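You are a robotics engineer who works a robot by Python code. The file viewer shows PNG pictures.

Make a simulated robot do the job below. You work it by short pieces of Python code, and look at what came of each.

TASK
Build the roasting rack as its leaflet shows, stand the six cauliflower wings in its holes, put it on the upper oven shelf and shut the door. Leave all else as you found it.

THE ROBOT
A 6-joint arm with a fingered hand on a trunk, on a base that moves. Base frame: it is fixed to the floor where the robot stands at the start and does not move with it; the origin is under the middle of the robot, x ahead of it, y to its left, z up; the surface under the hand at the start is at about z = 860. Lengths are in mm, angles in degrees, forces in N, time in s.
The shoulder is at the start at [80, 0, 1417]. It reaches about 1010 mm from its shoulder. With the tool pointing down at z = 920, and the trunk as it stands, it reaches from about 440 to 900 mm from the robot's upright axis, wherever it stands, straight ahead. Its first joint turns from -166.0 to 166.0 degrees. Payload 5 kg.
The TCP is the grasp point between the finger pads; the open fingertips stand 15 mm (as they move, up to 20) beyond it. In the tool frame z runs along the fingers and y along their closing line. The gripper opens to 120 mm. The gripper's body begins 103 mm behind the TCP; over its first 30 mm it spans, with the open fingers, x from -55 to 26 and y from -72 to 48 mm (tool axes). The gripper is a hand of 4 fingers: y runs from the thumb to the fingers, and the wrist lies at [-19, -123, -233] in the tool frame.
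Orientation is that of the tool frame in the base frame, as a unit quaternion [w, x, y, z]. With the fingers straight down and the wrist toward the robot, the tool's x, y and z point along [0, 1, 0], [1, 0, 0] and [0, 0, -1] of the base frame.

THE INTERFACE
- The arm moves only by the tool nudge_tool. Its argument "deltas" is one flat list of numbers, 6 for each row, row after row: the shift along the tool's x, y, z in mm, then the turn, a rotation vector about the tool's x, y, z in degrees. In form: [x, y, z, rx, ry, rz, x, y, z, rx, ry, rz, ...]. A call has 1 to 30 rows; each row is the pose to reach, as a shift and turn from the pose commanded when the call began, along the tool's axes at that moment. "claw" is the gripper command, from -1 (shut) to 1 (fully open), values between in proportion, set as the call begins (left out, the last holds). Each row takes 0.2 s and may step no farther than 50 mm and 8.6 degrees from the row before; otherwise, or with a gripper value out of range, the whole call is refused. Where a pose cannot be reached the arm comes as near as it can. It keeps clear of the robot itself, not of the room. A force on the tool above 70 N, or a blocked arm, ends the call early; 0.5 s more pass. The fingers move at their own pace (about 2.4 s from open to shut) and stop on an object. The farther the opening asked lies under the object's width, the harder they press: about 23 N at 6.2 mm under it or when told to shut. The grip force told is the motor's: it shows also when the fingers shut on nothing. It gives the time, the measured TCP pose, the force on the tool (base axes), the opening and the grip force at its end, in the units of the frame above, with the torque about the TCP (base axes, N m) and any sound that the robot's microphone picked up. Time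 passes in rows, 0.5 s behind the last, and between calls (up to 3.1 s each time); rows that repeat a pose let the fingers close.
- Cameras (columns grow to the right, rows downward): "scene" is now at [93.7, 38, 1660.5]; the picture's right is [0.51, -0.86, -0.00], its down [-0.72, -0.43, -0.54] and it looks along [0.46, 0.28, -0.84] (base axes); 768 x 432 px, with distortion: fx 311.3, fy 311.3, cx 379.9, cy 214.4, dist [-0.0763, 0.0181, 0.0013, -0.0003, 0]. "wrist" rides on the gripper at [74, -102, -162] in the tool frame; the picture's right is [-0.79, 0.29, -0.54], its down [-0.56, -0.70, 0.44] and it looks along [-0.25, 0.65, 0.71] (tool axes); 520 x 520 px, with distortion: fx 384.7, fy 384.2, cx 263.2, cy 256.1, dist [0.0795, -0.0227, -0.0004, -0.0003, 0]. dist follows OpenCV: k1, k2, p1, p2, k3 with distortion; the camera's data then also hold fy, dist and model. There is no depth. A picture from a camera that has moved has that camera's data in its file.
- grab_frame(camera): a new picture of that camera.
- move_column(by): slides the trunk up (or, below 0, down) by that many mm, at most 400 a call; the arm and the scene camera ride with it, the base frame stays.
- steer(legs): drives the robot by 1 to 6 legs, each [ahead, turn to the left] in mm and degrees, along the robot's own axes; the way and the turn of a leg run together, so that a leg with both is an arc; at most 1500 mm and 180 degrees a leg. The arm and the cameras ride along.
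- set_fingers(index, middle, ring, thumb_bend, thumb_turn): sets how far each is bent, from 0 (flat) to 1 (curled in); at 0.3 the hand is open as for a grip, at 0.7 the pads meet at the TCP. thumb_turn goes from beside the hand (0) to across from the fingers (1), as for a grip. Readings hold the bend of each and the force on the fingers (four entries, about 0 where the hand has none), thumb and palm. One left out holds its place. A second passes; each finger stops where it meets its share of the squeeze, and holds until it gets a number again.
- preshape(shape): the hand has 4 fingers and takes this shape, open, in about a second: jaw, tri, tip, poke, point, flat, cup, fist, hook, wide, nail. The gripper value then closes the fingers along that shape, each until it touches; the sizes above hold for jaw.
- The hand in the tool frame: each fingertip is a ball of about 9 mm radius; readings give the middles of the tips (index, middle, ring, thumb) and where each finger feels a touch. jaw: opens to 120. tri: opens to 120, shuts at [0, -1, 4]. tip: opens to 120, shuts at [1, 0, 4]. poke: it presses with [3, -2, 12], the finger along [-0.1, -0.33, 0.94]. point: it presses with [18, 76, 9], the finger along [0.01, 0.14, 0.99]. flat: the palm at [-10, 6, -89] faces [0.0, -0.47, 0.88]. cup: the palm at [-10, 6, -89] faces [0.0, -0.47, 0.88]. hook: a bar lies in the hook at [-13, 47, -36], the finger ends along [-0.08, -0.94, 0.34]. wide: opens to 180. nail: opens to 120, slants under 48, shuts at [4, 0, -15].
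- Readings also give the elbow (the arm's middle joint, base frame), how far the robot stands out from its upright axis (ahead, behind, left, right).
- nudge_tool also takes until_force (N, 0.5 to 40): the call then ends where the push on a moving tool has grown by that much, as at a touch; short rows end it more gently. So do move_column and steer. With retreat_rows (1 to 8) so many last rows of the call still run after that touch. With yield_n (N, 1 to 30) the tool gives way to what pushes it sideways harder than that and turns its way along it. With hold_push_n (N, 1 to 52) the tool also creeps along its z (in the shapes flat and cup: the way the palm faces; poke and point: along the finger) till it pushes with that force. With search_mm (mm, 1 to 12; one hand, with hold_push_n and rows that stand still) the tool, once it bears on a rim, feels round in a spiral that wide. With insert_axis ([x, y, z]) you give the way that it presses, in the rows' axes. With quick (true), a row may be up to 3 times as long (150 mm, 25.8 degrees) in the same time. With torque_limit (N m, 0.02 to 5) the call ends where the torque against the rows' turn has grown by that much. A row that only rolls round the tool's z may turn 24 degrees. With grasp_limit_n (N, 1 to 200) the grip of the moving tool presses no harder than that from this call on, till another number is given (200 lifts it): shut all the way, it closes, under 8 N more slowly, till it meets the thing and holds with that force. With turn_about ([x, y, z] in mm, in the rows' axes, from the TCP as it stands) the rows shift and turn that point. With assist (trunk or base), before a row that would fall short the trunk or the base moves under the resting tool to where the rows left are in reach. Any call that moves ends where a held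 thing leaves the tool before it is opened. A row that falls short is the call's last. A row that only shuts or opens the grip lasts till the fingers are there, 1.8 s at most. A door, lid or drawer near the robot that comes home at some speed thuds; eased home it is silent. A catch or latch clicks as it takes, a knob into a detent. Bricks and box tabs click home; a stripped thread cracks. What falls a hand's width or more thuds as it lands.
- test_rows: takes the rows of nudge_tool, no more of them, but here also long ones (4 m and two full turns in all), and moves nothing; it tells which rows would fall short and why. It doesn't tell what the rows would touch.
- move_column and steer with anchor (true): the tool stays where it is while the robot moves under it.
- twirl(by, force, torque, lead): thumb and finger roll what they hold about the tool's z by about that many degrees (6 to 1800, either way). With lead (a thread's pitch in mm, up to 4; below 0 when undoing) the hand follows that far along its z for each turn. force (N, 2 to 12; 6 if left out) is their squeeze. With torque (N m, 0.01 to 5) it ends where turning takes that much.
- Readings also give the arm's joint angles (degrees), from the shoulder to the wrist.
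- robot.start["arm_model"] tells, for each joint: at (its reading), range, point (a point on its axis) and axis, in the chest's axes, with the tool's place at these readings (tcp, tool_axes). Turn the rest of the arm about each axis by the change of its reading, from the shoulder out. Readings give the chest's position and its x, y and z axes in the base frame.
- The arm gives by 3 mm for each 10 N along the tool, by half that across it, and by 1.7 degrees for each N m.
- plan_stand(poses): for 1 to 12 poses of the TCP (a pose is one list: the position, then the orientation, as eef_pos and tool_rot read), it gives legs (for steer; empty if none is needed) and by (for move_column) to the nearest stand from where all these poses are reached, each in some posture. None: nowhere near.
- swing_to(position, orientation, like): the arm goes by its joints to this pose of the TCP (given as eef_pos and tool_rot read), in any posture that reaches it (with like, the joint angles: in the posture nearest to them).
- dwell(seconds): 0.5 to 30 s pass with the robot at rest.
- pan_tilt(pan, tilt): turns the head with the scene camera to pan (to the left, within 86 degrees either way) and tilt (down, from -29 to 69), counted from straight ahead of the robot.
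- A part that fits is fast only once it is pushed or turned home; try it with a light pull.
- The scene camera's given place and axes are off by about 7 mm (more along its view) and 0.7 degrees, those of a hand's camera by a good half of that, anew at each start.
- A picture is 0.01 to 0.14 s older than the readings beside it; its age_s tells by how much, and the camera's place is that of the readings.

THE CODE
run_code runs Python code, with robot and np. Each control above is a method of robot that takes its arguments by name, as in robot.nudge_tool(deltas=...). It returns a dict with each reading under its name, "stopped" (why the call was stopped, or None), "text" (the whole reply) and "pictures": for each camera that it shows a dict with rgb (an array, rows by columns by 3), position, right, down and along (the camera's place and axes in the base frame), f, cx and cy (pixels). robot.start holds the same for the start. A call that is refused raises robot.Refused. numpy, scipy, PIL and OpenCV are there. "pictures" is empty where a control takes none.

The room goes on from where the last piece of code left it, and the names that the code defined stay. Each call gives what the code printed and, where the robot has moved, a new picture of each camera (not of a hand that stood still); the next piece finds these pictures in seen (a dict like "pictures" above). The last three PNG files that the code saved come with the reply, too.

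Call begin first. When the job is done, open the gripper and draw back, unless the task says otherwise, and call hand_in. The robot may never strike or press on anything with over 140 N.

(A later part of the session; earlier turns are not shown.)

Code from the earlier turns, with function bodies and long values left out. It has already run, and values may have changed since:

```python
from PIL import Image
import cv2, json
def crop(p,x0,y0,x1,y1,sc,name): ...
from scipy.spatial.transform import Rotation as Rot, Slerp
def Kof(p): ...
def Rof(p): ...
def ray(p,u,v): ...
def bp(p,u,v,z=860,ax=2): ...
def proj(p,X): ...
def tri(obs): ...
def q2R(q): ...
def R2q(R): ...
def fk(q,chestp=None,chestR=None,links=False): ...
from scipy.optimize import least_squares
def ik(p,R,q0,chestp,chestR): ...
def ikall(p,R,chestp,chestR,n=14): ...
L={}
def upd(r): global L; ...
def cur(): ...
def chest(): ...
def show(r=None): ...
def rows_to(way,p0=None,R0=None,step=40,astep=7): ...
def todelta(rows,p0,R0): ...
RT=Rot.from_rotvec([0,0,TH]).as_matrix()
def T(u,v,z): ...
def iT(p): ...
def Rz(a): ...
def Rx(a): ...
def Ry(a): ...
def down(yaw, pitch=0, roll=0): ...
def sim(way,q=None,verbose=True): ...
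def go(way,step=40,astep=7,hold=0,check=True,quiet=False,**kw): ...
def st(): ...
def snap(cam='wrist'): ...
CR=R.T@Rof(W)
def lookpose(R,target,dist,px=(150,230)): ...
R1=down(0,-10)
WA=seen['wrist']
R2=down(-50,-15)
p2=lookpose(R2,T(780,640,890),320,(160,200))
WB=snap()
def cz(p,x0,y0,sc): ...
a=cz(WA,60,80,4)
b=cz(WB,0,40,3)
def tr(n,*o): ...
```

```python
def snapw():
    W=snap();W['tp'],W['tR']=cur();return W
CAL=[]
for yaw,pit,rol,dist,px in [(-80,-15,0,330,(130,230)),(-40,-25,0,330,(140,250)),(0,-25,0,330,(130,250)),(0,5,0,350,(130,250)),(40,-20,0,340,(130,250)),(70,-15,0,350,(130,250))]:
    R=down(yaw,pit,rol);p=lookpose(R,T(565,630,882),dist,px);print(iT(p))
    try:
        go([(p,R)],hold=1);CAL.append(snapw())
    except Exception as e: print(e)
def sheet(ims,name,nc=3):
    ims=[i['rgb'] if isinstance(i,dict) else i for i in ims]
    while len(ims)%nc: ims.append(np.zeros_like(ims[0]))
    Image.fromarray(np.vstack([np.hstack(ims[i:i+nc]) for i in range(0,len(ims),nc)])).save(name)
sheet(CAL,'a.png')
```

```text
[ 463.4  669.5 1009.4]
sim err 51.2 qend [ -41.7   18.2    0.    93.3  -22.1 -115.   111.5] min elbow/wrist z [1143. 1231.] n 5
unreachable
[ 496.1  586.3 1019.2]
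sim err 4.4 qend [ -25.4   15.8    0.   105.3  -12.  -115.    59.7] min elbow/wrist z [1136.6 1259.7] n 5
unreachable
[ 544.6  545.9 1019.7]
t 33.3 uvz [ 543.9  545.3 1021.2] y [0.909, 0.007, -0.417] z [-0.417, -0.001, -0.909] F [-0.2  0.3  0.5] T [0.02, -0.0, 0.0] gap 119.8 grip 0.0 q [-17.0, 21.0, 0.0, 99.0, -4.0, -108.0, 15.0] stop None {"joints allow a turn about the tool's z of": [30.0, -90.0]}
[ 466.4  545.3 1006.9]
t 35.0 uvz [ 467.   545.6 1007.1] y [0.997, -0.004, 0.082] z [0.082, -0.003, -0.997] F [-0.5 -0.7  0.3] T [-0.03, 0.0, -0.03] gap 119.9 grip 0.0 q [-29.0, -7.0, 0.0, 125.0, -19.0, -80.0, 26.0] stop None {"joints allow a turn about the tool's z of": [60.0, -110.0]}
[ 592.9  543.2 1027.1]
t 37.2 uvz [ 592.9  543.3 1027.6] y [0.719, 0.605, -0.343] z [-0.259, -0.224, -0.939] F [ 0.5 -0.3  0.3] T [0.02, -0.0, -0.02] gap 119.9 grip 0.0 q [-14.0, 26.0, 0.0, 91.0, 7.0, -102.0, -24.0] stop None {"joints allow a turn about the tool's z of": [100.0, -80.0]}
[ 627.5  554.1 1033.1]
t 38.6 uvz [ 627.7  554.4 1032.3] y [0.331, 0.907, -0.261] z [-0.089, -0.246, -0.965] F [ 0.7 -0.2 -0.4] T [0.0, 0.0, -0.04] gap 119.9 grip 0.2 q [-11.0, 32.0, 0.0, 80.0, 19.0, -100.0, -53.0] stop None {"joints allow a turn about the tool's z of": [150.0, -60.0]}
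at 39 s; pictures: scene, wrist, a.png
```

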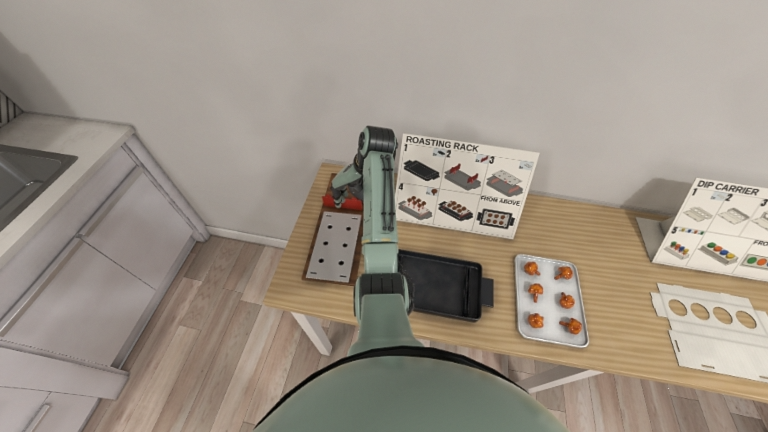

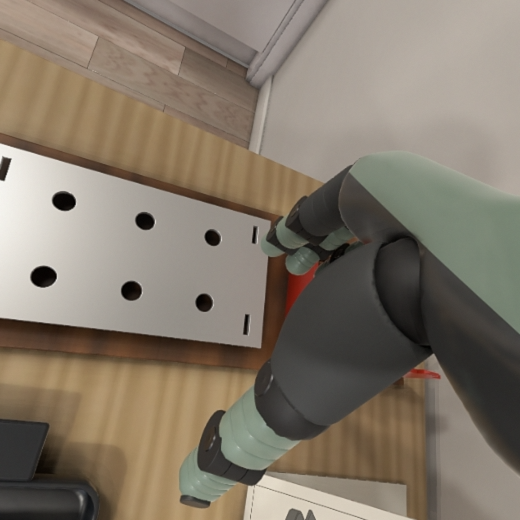

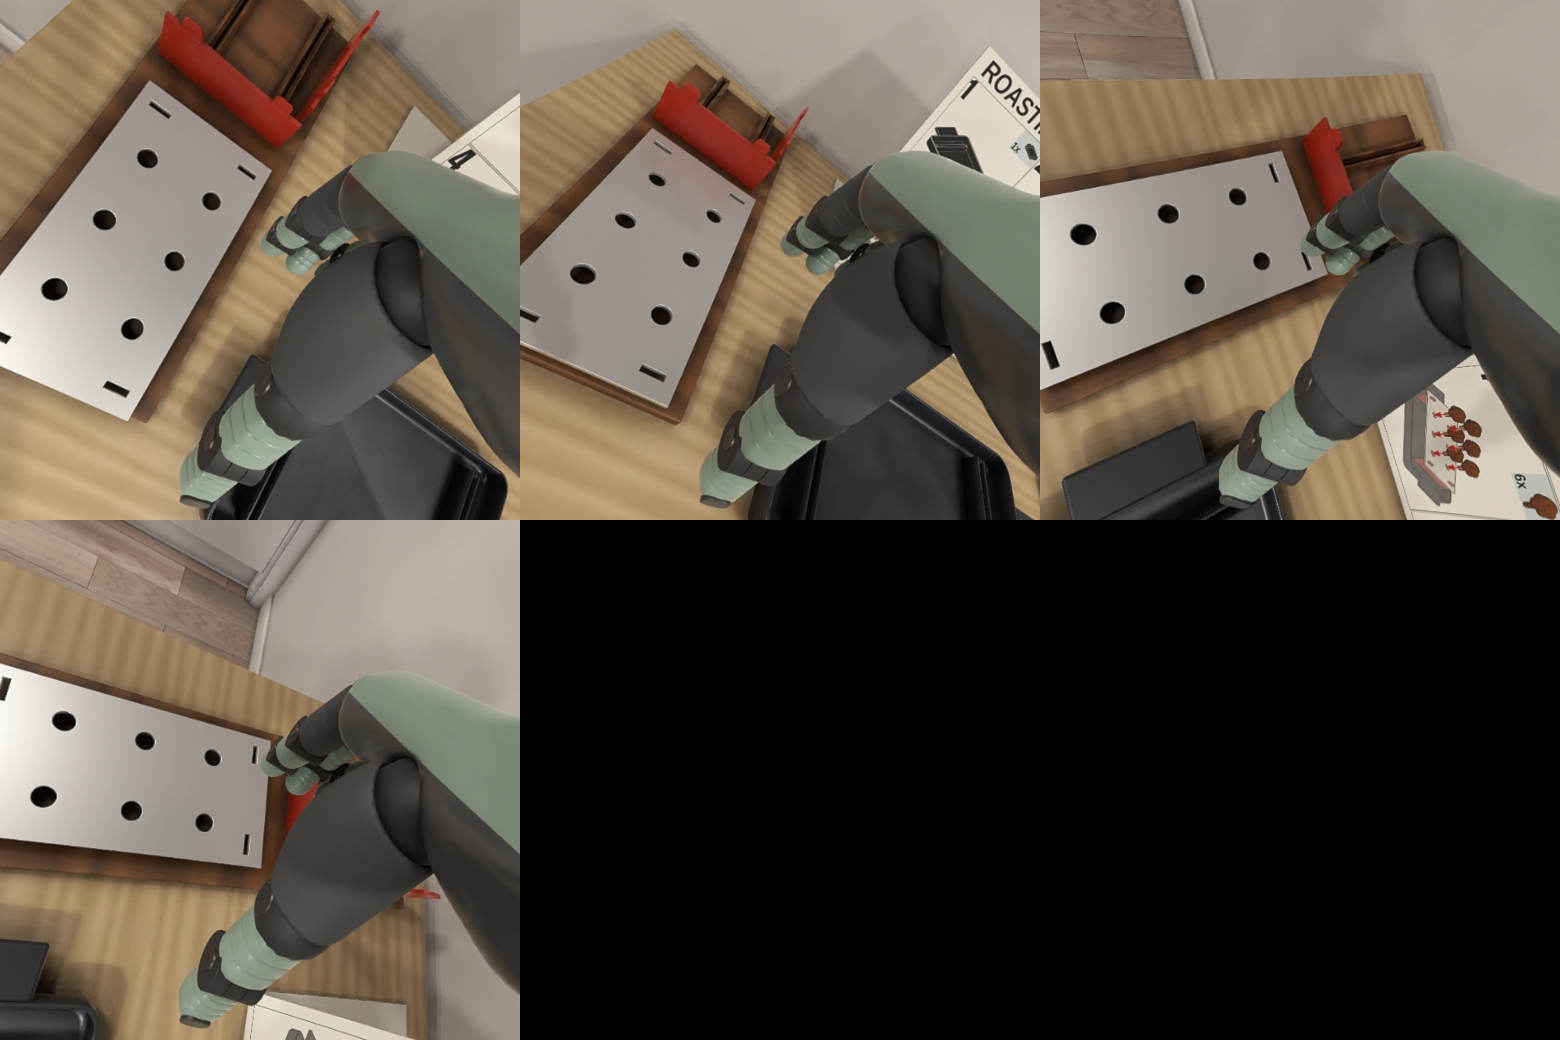

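```python
from scipy import ndimage as ndi
H0=[T(u,v,882) for u,v in [(640,661.7),(643.3,598.8),(570,658),(573,595),(500,654.5),(503.5,591.5)]]
def blob(W,uv,rad=22):
    g=W['rgb'].astype(float).mean(2);x,y=np.round(uv).astype(int)
    if x<15 or y<15 or x>504 or y>504: return None
    x0,y0=max(0,x-rad),max(0,y-rad);sub=g[y0:y+rad+1,x0:x+rad+1]
    big=cv2.resize(sub,None,fx=4,fy=4,interpolation=cv2.INTER_CUBIC)
    bg=np.median(big);th=(bg+np.percentile(big,3))/2
    lab,n=ndi.label(big<th)
    best=None
    for i in range(1,n+1):
        m=lab==i
        if m.sum()<16*80 or m[0].any() or m[-1].any() or m[:,0].any() or m[:,-1].any(): continue
        cy,cx=ndi.center_of_mass(m);c=np.array([x0+(cx+.5)/4-.5,y0+(cy+.5)/4-.5])
        if np.linalg.norm(c-uv)<12 and bg>110: best=c
    return best
views=[WA,WB]+CAL;obs=[]
for i,W in enumerate(views):
    for j,X in enumerate(H0):
        c=blob(W,proj(W,X)[0])
        if c is not None: obs.append((i,j,c))
print(len(obs),[(i,j) for i,j,c in obs])
def corr(W,c):
    R=Rof(W);V=dict(W);V['position']=np.array(W['position'])+R@c[:3];R2=R@Rot.from_rotvec(np.radians(c[3:6])).as_matrix()
    V['right'],V['down'],V['along']=R2.T;return V
def res(x,prior=True):
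    V=[corr(W,x[:6]) for W in views];X=x[6:].reshape(-1,3)
    r=np.concatenate([proj(V[i],X[j])[0]-c for i,j,c in obs])
    return np.r_[r,x[:3]/3*.5,x[3:6]/.35*.5]
x0=np.r_[np.zeros(6),np.ravel(H0)]
o=least_squares(res,x0);print(o.x[:6].round(2).tolist(),np.sqrt(np.mean(o.fun[:-6]**2)));print(iT(o.x[6:].reshape(-1,3)))
print(np.sqrt(np.diag(np.linalg.inv(o.jac.T@o.jac)))[:9].round(2).tolist())
o0=least_squares(lambda x:res(np.r_[np.zeros(6),x]),np.ravel(H0));print(np.sqrt(np.mean(o0.fun[:-6]**2)));print(iT(o0.x.reshape(-1,3)))
for W in CAL: print(W['tR'].T@(W['position']-W['tp']), Rot.from_matrix(CR.T@W['tR'].T@Rof(W)).as_rotvec(degrees=True).round(2).tolist())
```

```text
20 [(0, 0), (0, 1), (1, 0), (1, 1), (2, 0), (2, 1), (2, 2), (2, 3), (3, 0), (3, 1), (3, 2), (3, 3), (4, 0), (4, 1), (4, 2), (4, 3), (5, 0), (5, 1), (5, 2), (5, 3)]
[4.82, 1.4, -8.97, 0.38, -0.14, -0.32] 0.21277419528515681
[[636.9 660.4 884.7]
 [640.6 596.1 884.5]
 [572.5 656.5 885.5]
 [576.1 592.4 885.4]
 [500.  654.5 882. ]
 [503.5 591.5 882. ]]
Traceback (most recent call last):
  File "code12", line 33, in <module>
    print(np.sqrt(np.diag(np.linalg.inv(o.jac.T@o.jac)))[:9].round(2).tolist())
                          ~~~~~~~~~~~~~^^^^^^^^^^^^^^^
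numpy.linalg.LinAlgError: Singular matrix
at 39 s; pictures: none, as the robot has not moved
```

```python
H0=[T(u,v,884) for u,v in [(637.5,660.6),(641,596.5),(573,656.6),(576.5,592.5),(508.5,652.6),(512,588.5)]]
for yaw,pit,rol,dist,px in [(90,10,0,350,(130,200)),(40,15,-20,360,(130,200)),(0,-10,20,420,(130,200)),(-45,5,0,340,(150,200)),(-80,10,10,340,(150,200)),(-30,-5,-20,300,(130,250))]:
    R=down(yaw,pit,rol);p=lookpose(R,T(575,625,882),dist,px);print(iT(p))
    if p[2]<965: continue
    try:
        go([(p,R)],hold=1,quiet=True);CAL.append(snapw())
    except Exception as e: print(e)
views=[WA,WB]+CAL;obs=[]
for i,W in enumerate(views):
    for j,X in enumerate(H0):
        c=blob(W,proj(W,X)[0])
        if c is not None: obs.append((i,j,c))
print(len(obs))
x0=np.r_[np.zeros(6),np.ravel(H0)]
o=least_squares(res,x0);print(o.x[:6].round(2).tolist(),np.sqrt(np.mean(o.fun[:-6]**2)));print(iT(o.x[6:].reshape(-1,3)))
print(np.sqrt(np.diag(np.linalg.pinv(o.jac.T@o.jac)))[:9].round(2).tolist())
o0=least_squares(lambda x:res(np.r_[np.zeros(6),x]),np.ravel(H0));print(np.sqrt(np.mean(o0.fun[:-6]**2)));print(iT(o0.x.reshape(-1,3)))
for W in CAL: print(W['tR'].T@(W['position']-W['tp']), Rot.from_matrix(CR.T@W['tR'].T@Rof(W)).as_rotvec(degrees=True).round(2).tolist())
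sheet(CAL[4:],'a.png')
```

```text
[683.5 492.  971.6]
[495.3 477.1 994.9]
[ 439.2  459.8 1024.4]
[419.4 646.6 969.8]
[443.8 733.3 940.9]
[ 507.7  609.3 1000.7]
60
[6.24, 0.25, -7.53, 0.12, -0.27, 0.02] 0.7083296745137165
[[637.7 660.  884.8]
 [640.9 596.1 884.9]
 [573.9 656.7 884.9]
 [577.1 592.7 885.1]
 [509.9 653.3 885.6]
 [513.  589.4 885.8]]
[1.35, 1.09, 0.73, 0.18, 0.21, 0.13, 0.35, 0.32, 0.72]
1.4717784247569285
[[637.4 660.4 880.2]
 [640.4 597.4 880.3]
 [573.3 656.8 881.9]
 [577.1 594.1 881.2]
 [510.5 653.5 882.7]
 [513.9 590.7 881.8]]
[  73.5 -100.9 -161.7] [-0.17, 0.01, 0.01]
[  72.  -100.8 -161.3] [-0.17, -0.03, 0.0]
[  73.6 -101.3 -160.9] [-0.13, 0.05, -0.11]
[  73.5 -102.1 -161.9] [-0.03, 0.08, 0.02]
[  74.3 -101.2 -161.1] [-0.13, -0.05, -0.15]
[  72.3 -100.5 -162.1] [-0.14, -0.19, -0.18]
[  72.5  -99.9 -162.3] [-0.22, -0.01, -0.05]
[  75.  -100.9 -159.1] [-0.14, 0.06, -0.02]
[  74.9 -100.  -159.8] [-0.13, -0.03, -0.08]
at 49 s; pictures: scene, wrist, a.png
```

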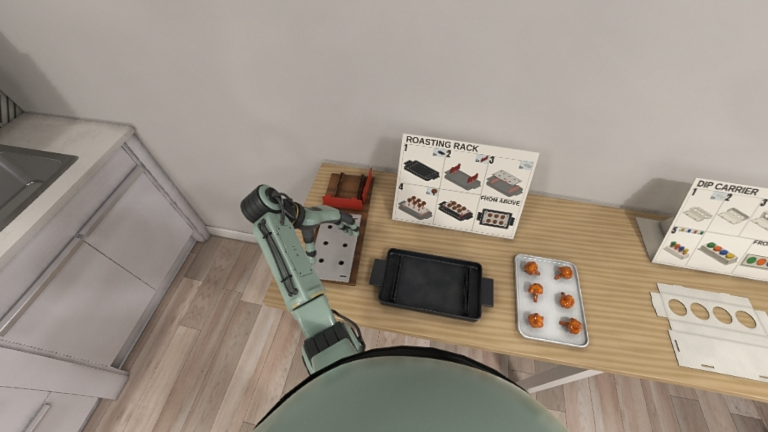

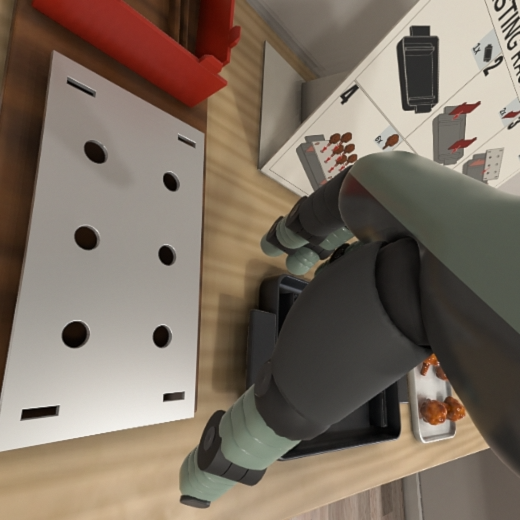

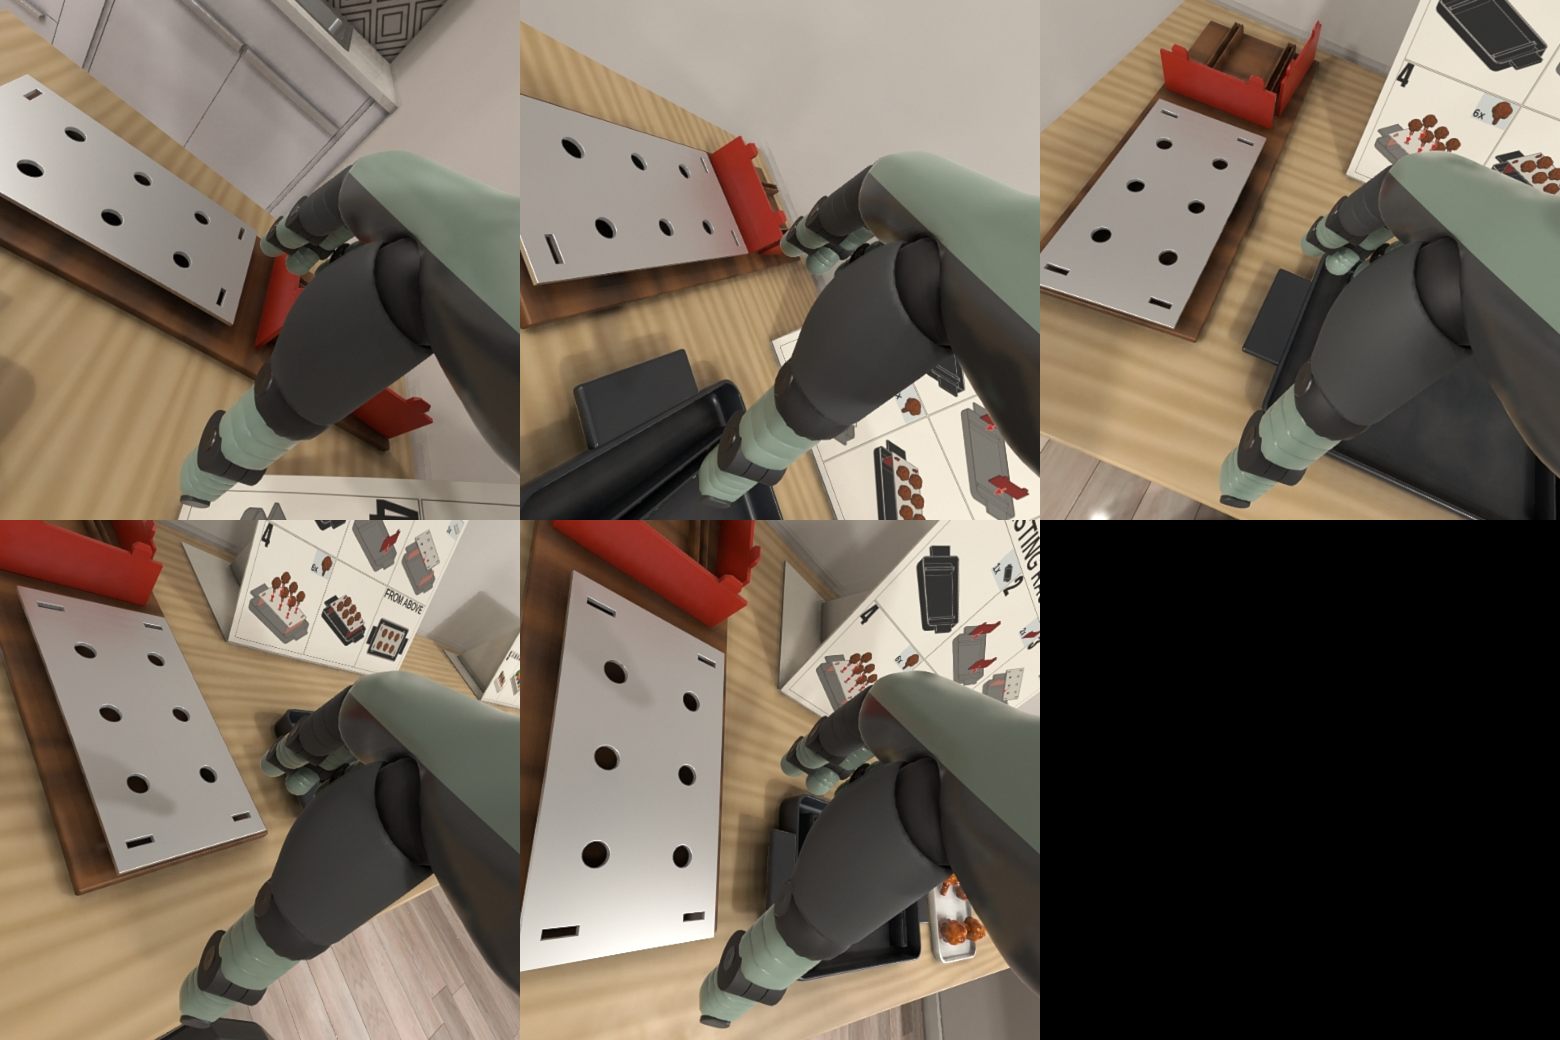

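```python
def blob(W,uv,rad=24,fr=.25):
    g=W['rgb'].astype(float)[...,2];x,y=np.round(uv).astype(int)
    if x<15 or y<15 or x>504 or y>504: return None
    x0,y0=max(0,x-rad),max(0,y-rad);sub=g[y0:y+rad+1,x0:x+rad+1]
    big=cv2.resize(sub,None,fx=4,fy=4,interpolation=cv2.INTER_CUBIC)
    bg=np.median(big);lo=np.percentile(big,2);th=lo+(bg-lo)*fr
    lab,n=ndi.label(big<th)
    best=None
    for i in range(1,n+1):
        m=ndi.binary_fill_holes(lab==i)
        if m.sum()<16*40 or m[0].any() or m[-1].any() or m[:,0].any() or m[:,-1].any(): continue
        cy,cx=ndi.center_of_mass(m);c=np.array([x0+(cx+.5)/4-.5,y0+(cy+.5)/4-.5])
        if np.linalg.norm(c-uv)<12 and bg>100: best=c
    return best
for fr in (.35,.25,.15):
    obs=[]
    for i,W in enumerate(views):
        for j,X in enumerate(H0):
            c=blob(W,proj(W,X)[0],fr=fr)
            if c is not None: obs.append((i,j,c))
    o=least_squares(res,x0,loss='soft_l1',f_scale=.4);print(len(obs),o.x[:6].round(2).tolist(),np.sqrt(np.mean(o.fun[:-6]**2)));print(iT(o.x[6:].reshape(-1,3)).round(1).tolist())
WC=o.x[:6].copy()
from PIL import ImageDraw
def overlay(W,pts=(),lines=(),box=None,sc=3,name='a.png',circles=(),gain=1):
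    box=box or (0,0,W['rgb'].shape[1],W['rgb'].shape[0])
    rgb=W['rgb'] if gain==1 else (255*(W['rgb']/255.)**(1/gain)).astype(np.uint8)
    im=Image.fromarray(rgb).crop(box).resize((int((box[2]-box[0])*sc),int((box[3]-box[1])*sc)),Image.LANCZOS);d=ImageDraw.Draw(im)
    f=lambda X:(proj(W,X)+.5-np.array(box[:2]))*sc
    for X in pts:
        x,y=f(X)[0];d.line([x-5,y,x+5,y],fill=(0,255,0));d.line([x,y-5,x,y+5],fill=(0,255,0))
    for ln in lines:
        ln=np.array(ln,float);q=np.concatenate([np.linspace(ln[i],ln[i+1],8) for i in range(len(ln)-1)]);d.line([tuple(v) for v in f(q)],fill=(0,255,255))
    for X,r,col in circles:
        x,y=f(X)[0];rr=r*W['f']/((np.array(X)-W['position'])@Rof(W)[:,2])*sc;d.ellipse([x-rr,y-rr,x+rr,y+rr],outline=col)
    if name: im.save(name)
    return np.array(im)
CP=np.array([73.7,-101.4,-161.4]);
CR=Rot.from_matrix([W['tR'].T@Rof(W) for W in CAL]).mean().as_matrix()
def toolof(W):
    R=Rof(W)@CR.T;return np.array(W['position'])-R@CP,R
W=CAL[-1];p,R=toolof(W);tips=[p+R@np.array(t) for t in L['fingertips']]
i1=overlay(W,circles=[(t,9,(255,0,0)) for t in tips],box=(160,200,360,520),name=None)
i2=overlay(corr(W,WC),circles=[(t,9,(255,0,0)) for t in tips],box=(160,200,360,520),name=None)
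sheet([i1,i2],'a.png',2)
```

```text
60 [5.39, 0.31, -7.49, 0.12, -0.16, -0.01] 0.7148752887622346
[[637.6, 660.0, 884.3], [640.9, 596.1, 884.4], [573.8, 656.8, 884.4], [577.0, 592.8, 884.6], [509.7, 653.4, 884.8], [512.9, 589.5, 885.1]]
60 [5.36, 0.29, -7.7, 0.12, -0.14, -0.04] 0.7146479565484455
[[637.6, 660.0, 884.3], [640.9, 596.1, 884.4], [573.8, 656.8, 884.3], [577.0, 592.7, 884.6], [509.7, 653.4, 884.8], [513.0, 589.4, 884.9]]
60 [6.64, 0.22, -7.93, 0.11, -0.3, 0.03] 0.7556914403312706
[[637.7, 660.0, 884.7], [640.9, 596.1, 884.7], [573.9, 656.8, 884.8], [577.0, 592.7, 885.0], [509.7, 653.6, 885.1], [512.8, 589.8, 885.0]]
at 49 s; pictures: a.png
```

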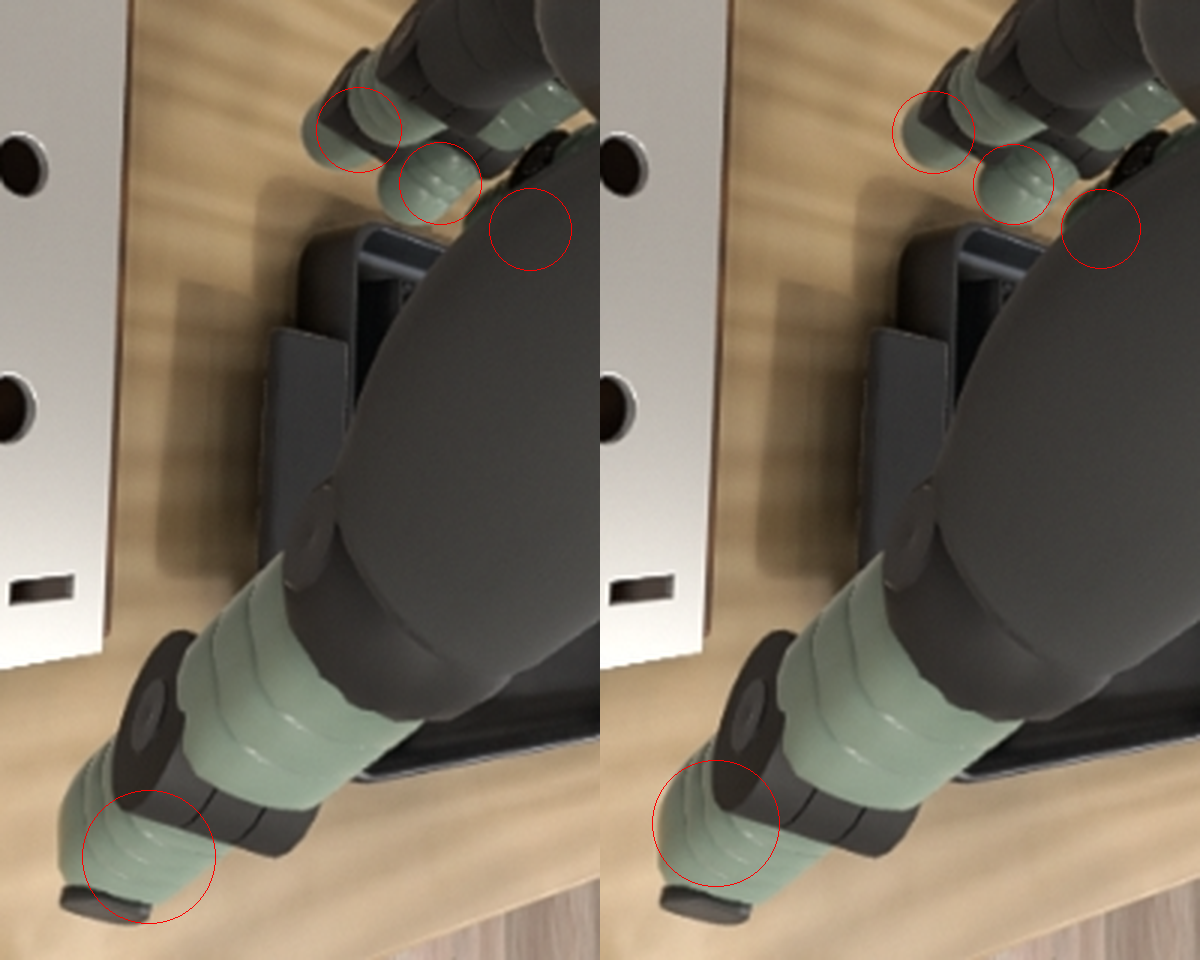

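```python
WC=np.array([5.4,0.3,-7.6,0.12,-0.15,-0.03])
def sw():
    W=snap();V=corr(W,WC);V['tp'],V['tR']=toolof(W);return V
views=[corr(W,WC) for W in views]; WA,WB=views[:2]
TV=[]
go([(T(500,560,1030),down(0,-10))],quiet=True)
for tgt,yaw,pit,dist,px in [((485,415,875),0,-20,290,(150,250)),((485,415,875),50,-10,290,(150,250)),((485,190,875),50,-10,290,(150,250)),((485,190,875),0,-20,290,(150,250))]:
    R=down(yaw,pit,0);p=lookpose(R,T(*tgt),dist,px);print(iT(p))
    try:
        go([(p,R)],hold=1,quiet=True);TV.append(sw())
    except Exception as e: print(e)
sheet([overlay(W,gain=1.8,sc=1.5,name=None) for W in TV],'a.png',2)
```

```text
[456.3 344.6 970.3]
[510.1 335.4 963.9]
[510.1 110.4 963.9]
[456.3 119.6 970.3]
at 59 s; pictures: scene, wrist, a.png
```

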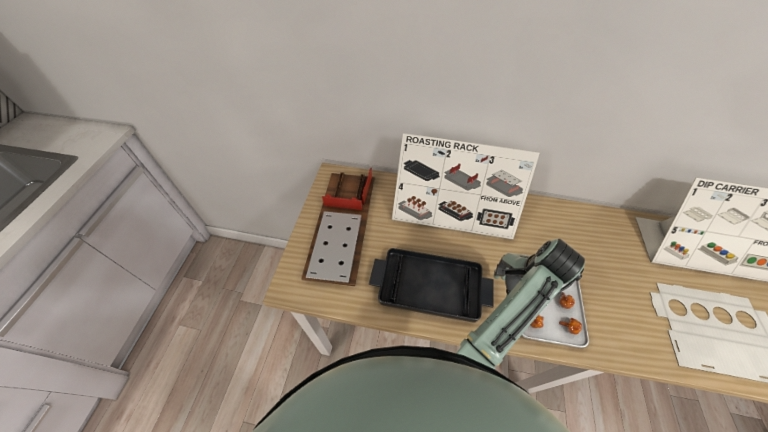

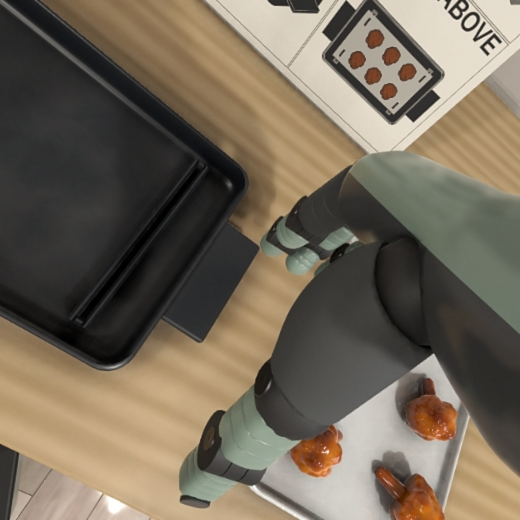

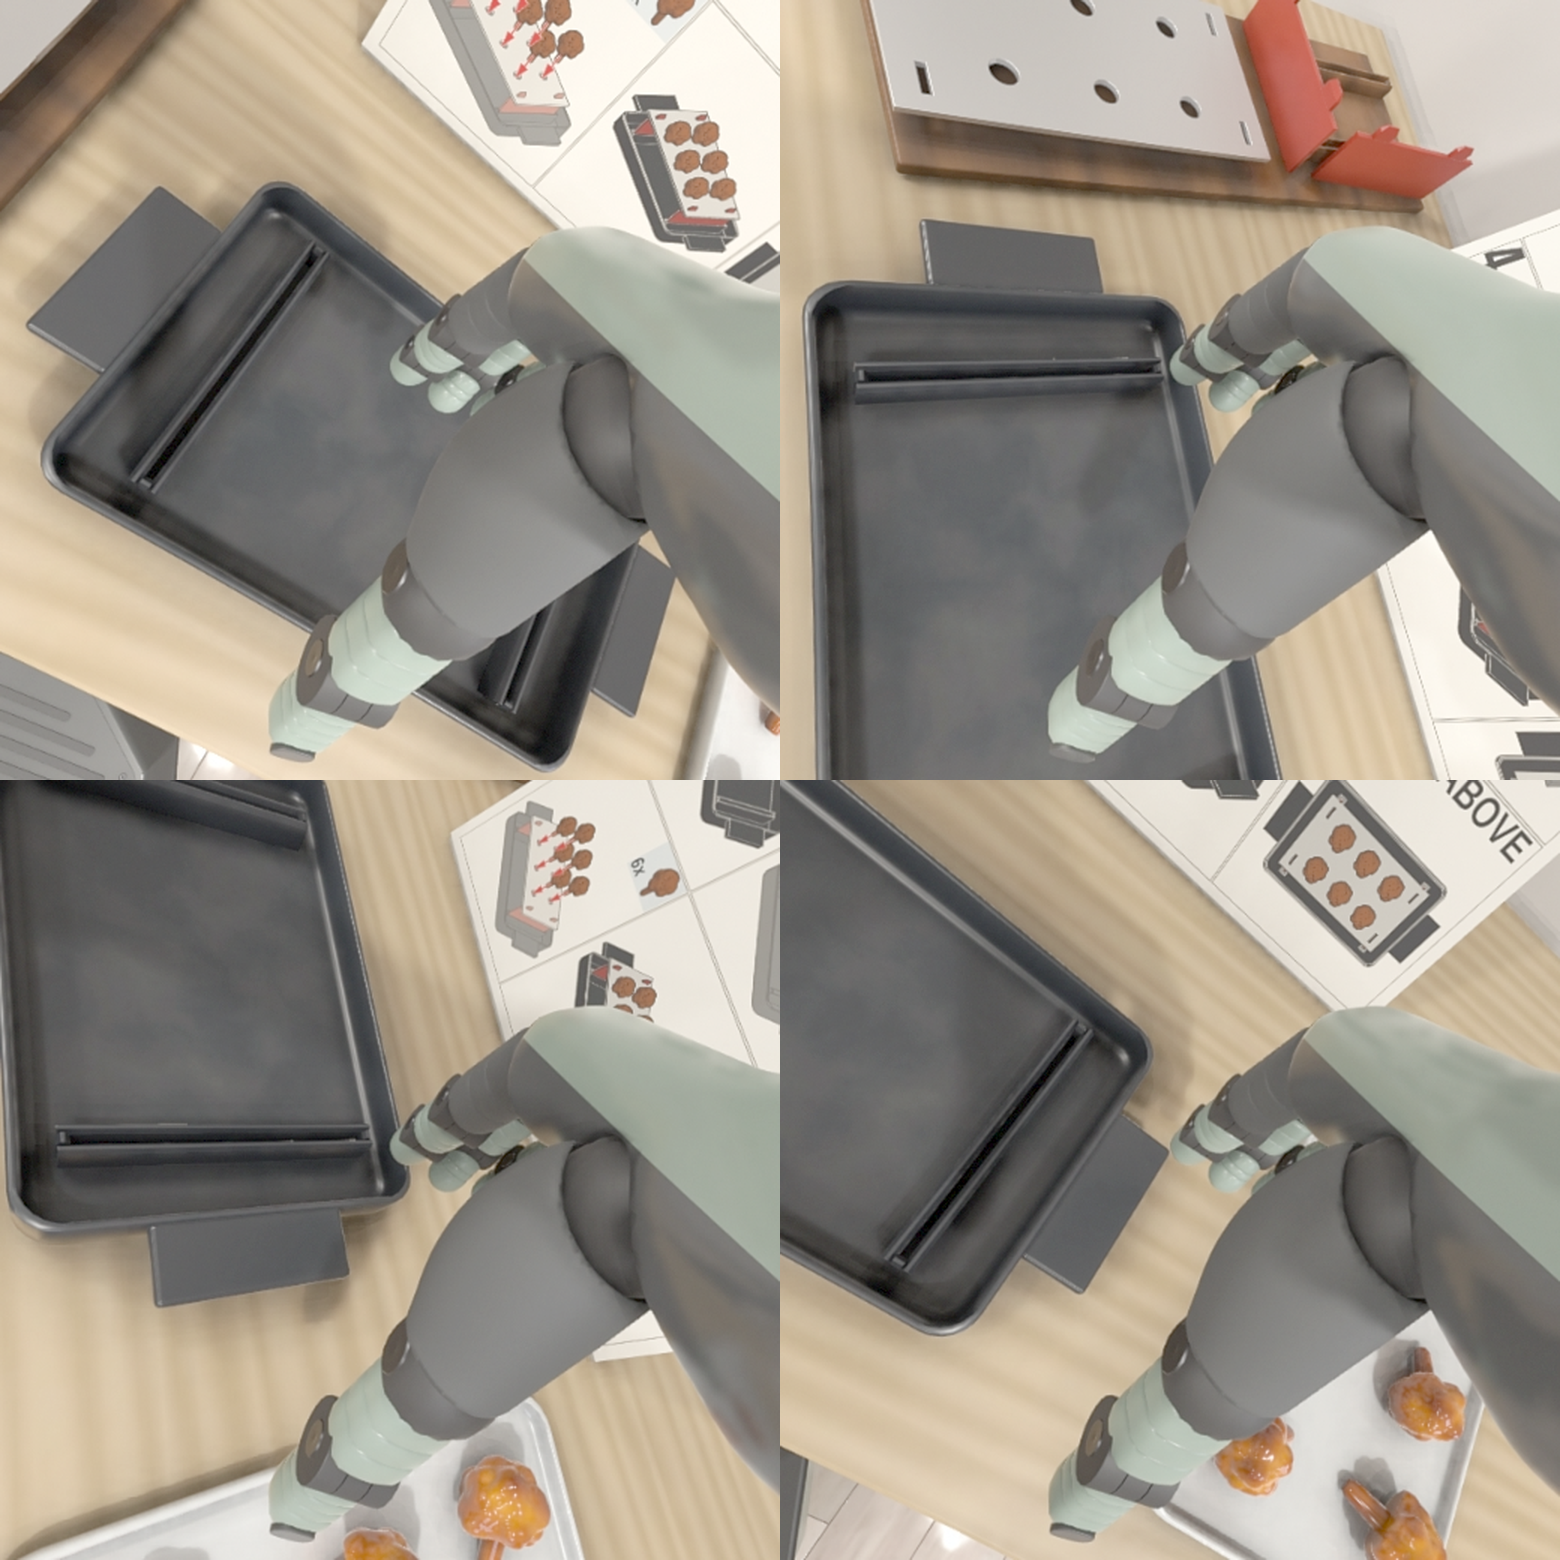

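```python
c=[cz(TV[0],0,0,1.5),cz(TV[1],-520,0,1.5),cz(TV[2],0,-520,1.5),cz(TV[3],-520,-520,1.5)]
tr('hL near out',c[0](27,325),c[1](922,220));tr('hL far out',c[0](160,187),c[1](1094,237))
tr('hR near out',c[2](157,1305),c[3](1083,1292));tr('hR far out',c[2](349,1275),c[3](1170,1152))
tr('gL near',c[0](143,486),c[1](857,375));tr('gL far',c[0](321,247),c[1](1160,366))
tr('gR near',c[2](57,1136),c[3](896,1264));tr('gR far',c[2](369,1133),c[3](1084,1024))
def ortho(W,u0,u1,v0,v1,z,sc=5,gain=1,grid=10,F=None,pts=()):
    # image: up = +u, left = +v
    F=F or (lambda U,V:np.stack([U,V,np.full_like(U,z)],-1)@RT.T)
    us=u1-(np.arange(int((u1-u0)*sc))+.5)/sc;vs=v1-(np.arange(int((v1-v0)*sc))+.5)/sc
    V,U=np.meshgrid(vs,us);X=F(U,V).reshape(-1,3)
    cc=(X-np.array(W['position']))@Rof(W);x=cc[:,0]/cc[:,2];y=cc[:,1]/cc[:,2];k1,k2,p1,p2,k3=W['dist'];r2=x*x+y*y;f=1+k1*r2+k2*r2*r2
    mx=(x*f+2*p1*x*y+p2*(r2+2*x*x))*W['f']+W['cx'];my=(y*f+p1*(r2+2*y*y)+2*p2*x*y)*W['fy']+W['cy'];mx[(cc[:,2]<0)|(r2>2.6)]=-100
    im=cv2.remap(W['rgb'],mx.reshape(U.shape).astype(np.float32),my.reshape(U.shape).astype(np.float32),cv2.INTER_CUBIC)
    im=(255*(im/255.)**(1/gain)).astype(np.uint8);I=Image.fromarray(im);d=ImageDraw.Draw(I)
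    if grid:
        for u in np.arange(np.ceil(u0/grid)*grid,u1,grid):
            d.text((2,(u1-u)*sc-5),str(int(u)),fill=(255,255,0))
            for v in np.arange(np.ceil(v0/grid)*grid,v1,grid):
                x,y=(v1-v)*sc,(u1-u)*sc;d.line([x-2,y,x+2,y],fill=(0,255,0));d.line([x,y-2,x,y+2],fill=(0,255,0))
        for v in np.arange(np.ceil(v0/grid)*grid,v1,grid): d.text(((v1-v)*sc-8,2),str(int(v)),fill=(255,255,0))
    for u,v in pts:
        x,y=(v1-v)*sc,(u1-u)*sc;d.ellipse([x-3,y-3,x+3,y+3],outline=(255,0,255))
    return np.array(I)
sheet([ortho(TV[0],385,565,385,445,879,6,2.2),ortho(TV[1],385,565,385,445,879,6,2.2),ortho(TV[2],385,565,160,220,879,6,2.2),ortho(TV[3],385,565,160,220,879,6,2.2)],'a.png',4)
```

```text
hL near out [457.9 488.7 892.7] [0.1, 0.1]
hL far out [541.9 485.6 895.7] [0.7, 0.6]
hR near out [448.  124.3 887.6] [1.0, 0.8]
hR far out [535.1 121.8 886.5] [0.0, 0.0]
gL near [425.7 415.7 887.9] [0.1, 0.1]
gL far [570.4 412.4 888.6] [0.6, 0.5]
gR near [418.5 200.7 883.9] [0.5, 0.5]
gR far [566.7 197.2 883.3] [0.8, 0.9]
at 59 s; pictures: a.png
```

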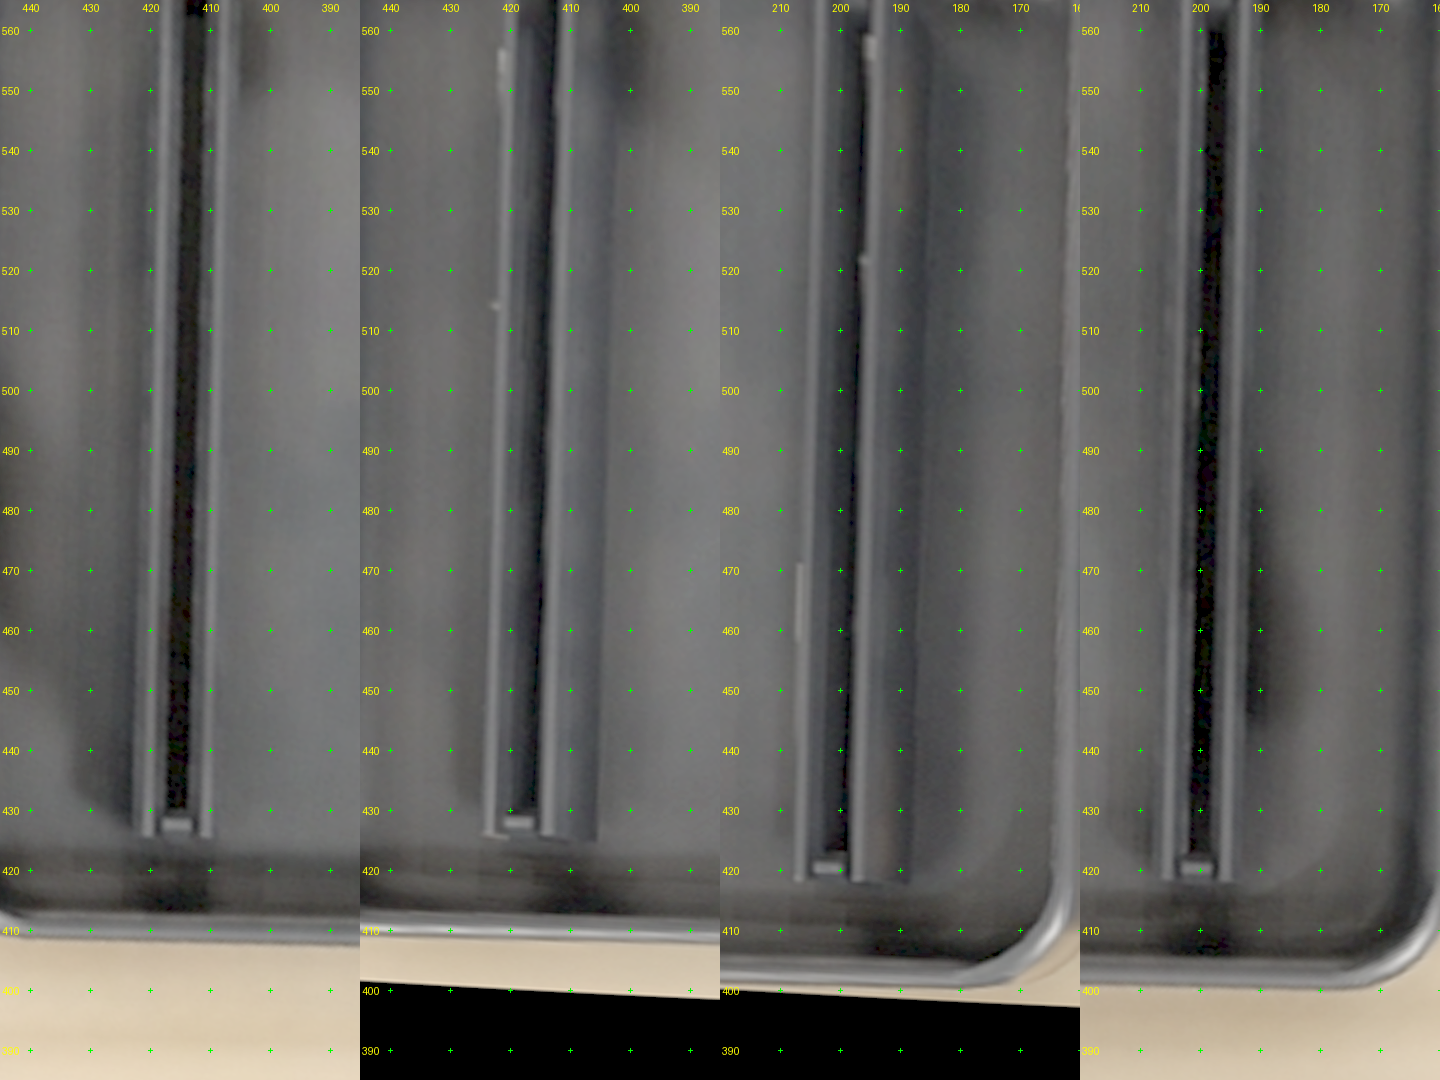

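```python
go([(T(520,200,1020),down(0,0))],quiet=True)
def claw(c,n=3,**kw):
    r=upd(robot.nudge_tool(deltas=[0]*6*n,claw=c,**kw));return r
def hand():
    print('gap',L['finger_gap'],'grip',L['grip_force'],'bend',L['bend'],'ff',L['finger forces'],'tips',L['fingertips'],{k:v for k,v in L.items() if 'touch' in k})
ims=[]
for sh in ['jaw','tri']:
    upd(robot.preshape(shape=sh))
    for c in (-.5,-.75,-.9,-1):
        claw(c,5);print(sh,c,end=' ');hand()
        if c in(-.5,-.75,-1): ims.append(sw())
sheet(ims,'a.png')
print(iT(bp(WA,146,37,862)),iT(bp(WB,270,11+40,862)))
cp,cR=chest()
for nm,p,R in [('B',T(829,572,905),down(-90,0,0)),('B20',T(829,572,905),down(-90,0,20)),('B-20',T(829,572,905),down(-90,0,-20)),('gL',T(497,414,905),down(-90,0,0)),('gL20',T(497,414,905),down(-90,0,20)),('gL-20',T(497,414,905),down(-90,0,-20)),('gR',T(493,199,905),down(-90,0,0)),('gR+',T(493,199,905),down(90,0,0)),('gL+',T(497,414,905),down(90,0,0)),('A',T(736,643,905),down(0))]:
    print(nm,iT(R[:,2]).round(2).tolist(),[q.round().tolist() for q in ikall(p,R,cp,cR)])
```

```text
jaw -0.5 gap 28.1 grip 0.1 bend [0.6, 0.6, 0.6, 0.6, 1.0] ff [0.1, 0.0, 0.0, 0.1, 0.0, 0.1] tips [[8.3, 24.2, 5.7], [-13.2, 23.9, 5.6], [-35.0, 24.9, -0.3], [-0.3, -23.9, 4.4]] {}
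jaw -0.75 gap 14.5 grip 0.0 bend [0.65, 0.65, 0.65, 0.65, 1.0] ff [0.0, 0.0, 0.0, 0.0, 0.0, 0.1] tips [[8.0, 15.3, 4.3], [-14.6, 16.2, 5.2], [-33.7, 16.5, 0.3], [0.4, -17.9, 3.8]] {}
jaw -0.9 gap 4.9 grip 0.2 bend [0.67, 0.68, 0.68, 0.68, 1.0] ff [0.0, 0.0, 0.1, 0.0, 0.0, 0.0] tips [[7.4, 11.4, 5.1], [-14.2, 11.3, 4.7], [-35.0, 13.3, 0.1], [-0.3, -13.2, 4.1]] {}
jaw -1 gap 0.0 grip 23.4 bend [0.7, 0.71, 0.71, 0.71, 1.0] ff [0.1, 0.1, 0.0, 0.0, 0.0, 0.0] tips [[10.9, 4.8, 5.2], [-14.3, 5.1, 3.2], [-35.9, 4.7, 0.1], [-1.0, -3.5, 1.3]] {}
tri -0.5 gap 31.0 grip 0.1 bend [0.6, 0.6, 0.95, 0.59, 1.0] ff [0.0, 0.0, 0.0, 0.0, 0.0, 0.0] tips [[10.5, 23.6, 5.5], [-10.9, 24.2, 4.1], [-32.8, -8.1, -64.6], [0.1, -24.3, 2.6]] {}
tri -0.75 gap 14.2 grip 0.0 bend [0.64, 0.65, 0.95, 0.65, 1.0] ff [0.0, 0.0, 0.0, 0.1, 0.1, 0.0] tips [[11.4, 17.4, 5.2], [-11.6, 17.8, 4.4], [-32.8, -8.1, -64.6], [-0.1, -17.7, 3.9]] {}
tri -0.9 gap 4.9 grip 0.1 bend [0.68, 0.68, 0.95, 0.68, 1.0] ff [0.0, 0.1, 0.0, 0.1, 0.1, 0.0] tips [[10.8, 11.9, 4.4], [-11.8, 12.0, 4.4], [-32.8, -8.1, -64.6], [0.2, -13.1, 3.9]] {}
tri -1 gap 0.2 grip 22.8 bend [0.71, 0.71, 1.0, 0.71, 1.0] ff [0.1, 0.0, 0.0, 0.1, 0.0, 0.1] tips [[10.3, 4.9, 4.3], [-11.5, 3.9, 3.6], [-31.7, -5.8, -76.8], [0.3, -3.7, 2.2]] {}
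[946.7 782.7 862. ] [937.1 445.7 862. ]
B [0.0, 0.0, -1.0] []
B20 [0.34, 0.0, -0.94] []
B-20 [-0.34, -0.0, -0.94] []
gL [0.0, 0.0, -1.0] [[-20.0, 10.0, 0.0, 89.0, 143.0, 110.0, -79.0], [-20.0, 10.0, 0.0, 89.0, -37.0, -110.0, 101.0]]
gL20 [0.34, 0.0, -0.94] [[-25.0, -1.0, 0.0, 98.0, 138.0, 96.0, -64.0], [-25.0, -1.0, 0.0, 98.0, -42.0, -96.0, 116.0]]
gL-20 [-0.34, -0.0, -0.94] []
gR [0.0, 0.0, -1.0] [[8.0, 6.0, 0.0, 95.0, 143.0, 94.0, -102.0], [8.0, 6.0, 0.0, 95.0, -37.0, -94.0, 78.0]]
gR+ [0.0, 0.0, -1.0] [[34.0, 25.0, 0.0, 67.0, -147.0, 111.0, 63.0], [34.0, 25.0, 0.0, 67.0, 33.0, -111.0, -117.0]]
gL+ [0.0, 0.0, -1.0] [[11.0, 12.0, 0.0, 86.0, 37.0, -103.0, -94.0], [11.0, 12.0, 0.0, 86.0, -143.0, 103.0, 86.0]]
A [0.0, 0.0, -1.0] [[-24.0, 36.0, 0.0, 48.0, 162.0, 51.0, -149.0], [-24.0, 36.0, 0.0, 48.0, -18.0, -51.0, 31.0]]
at 78 s; pictures: scene, wrist, a.png
```

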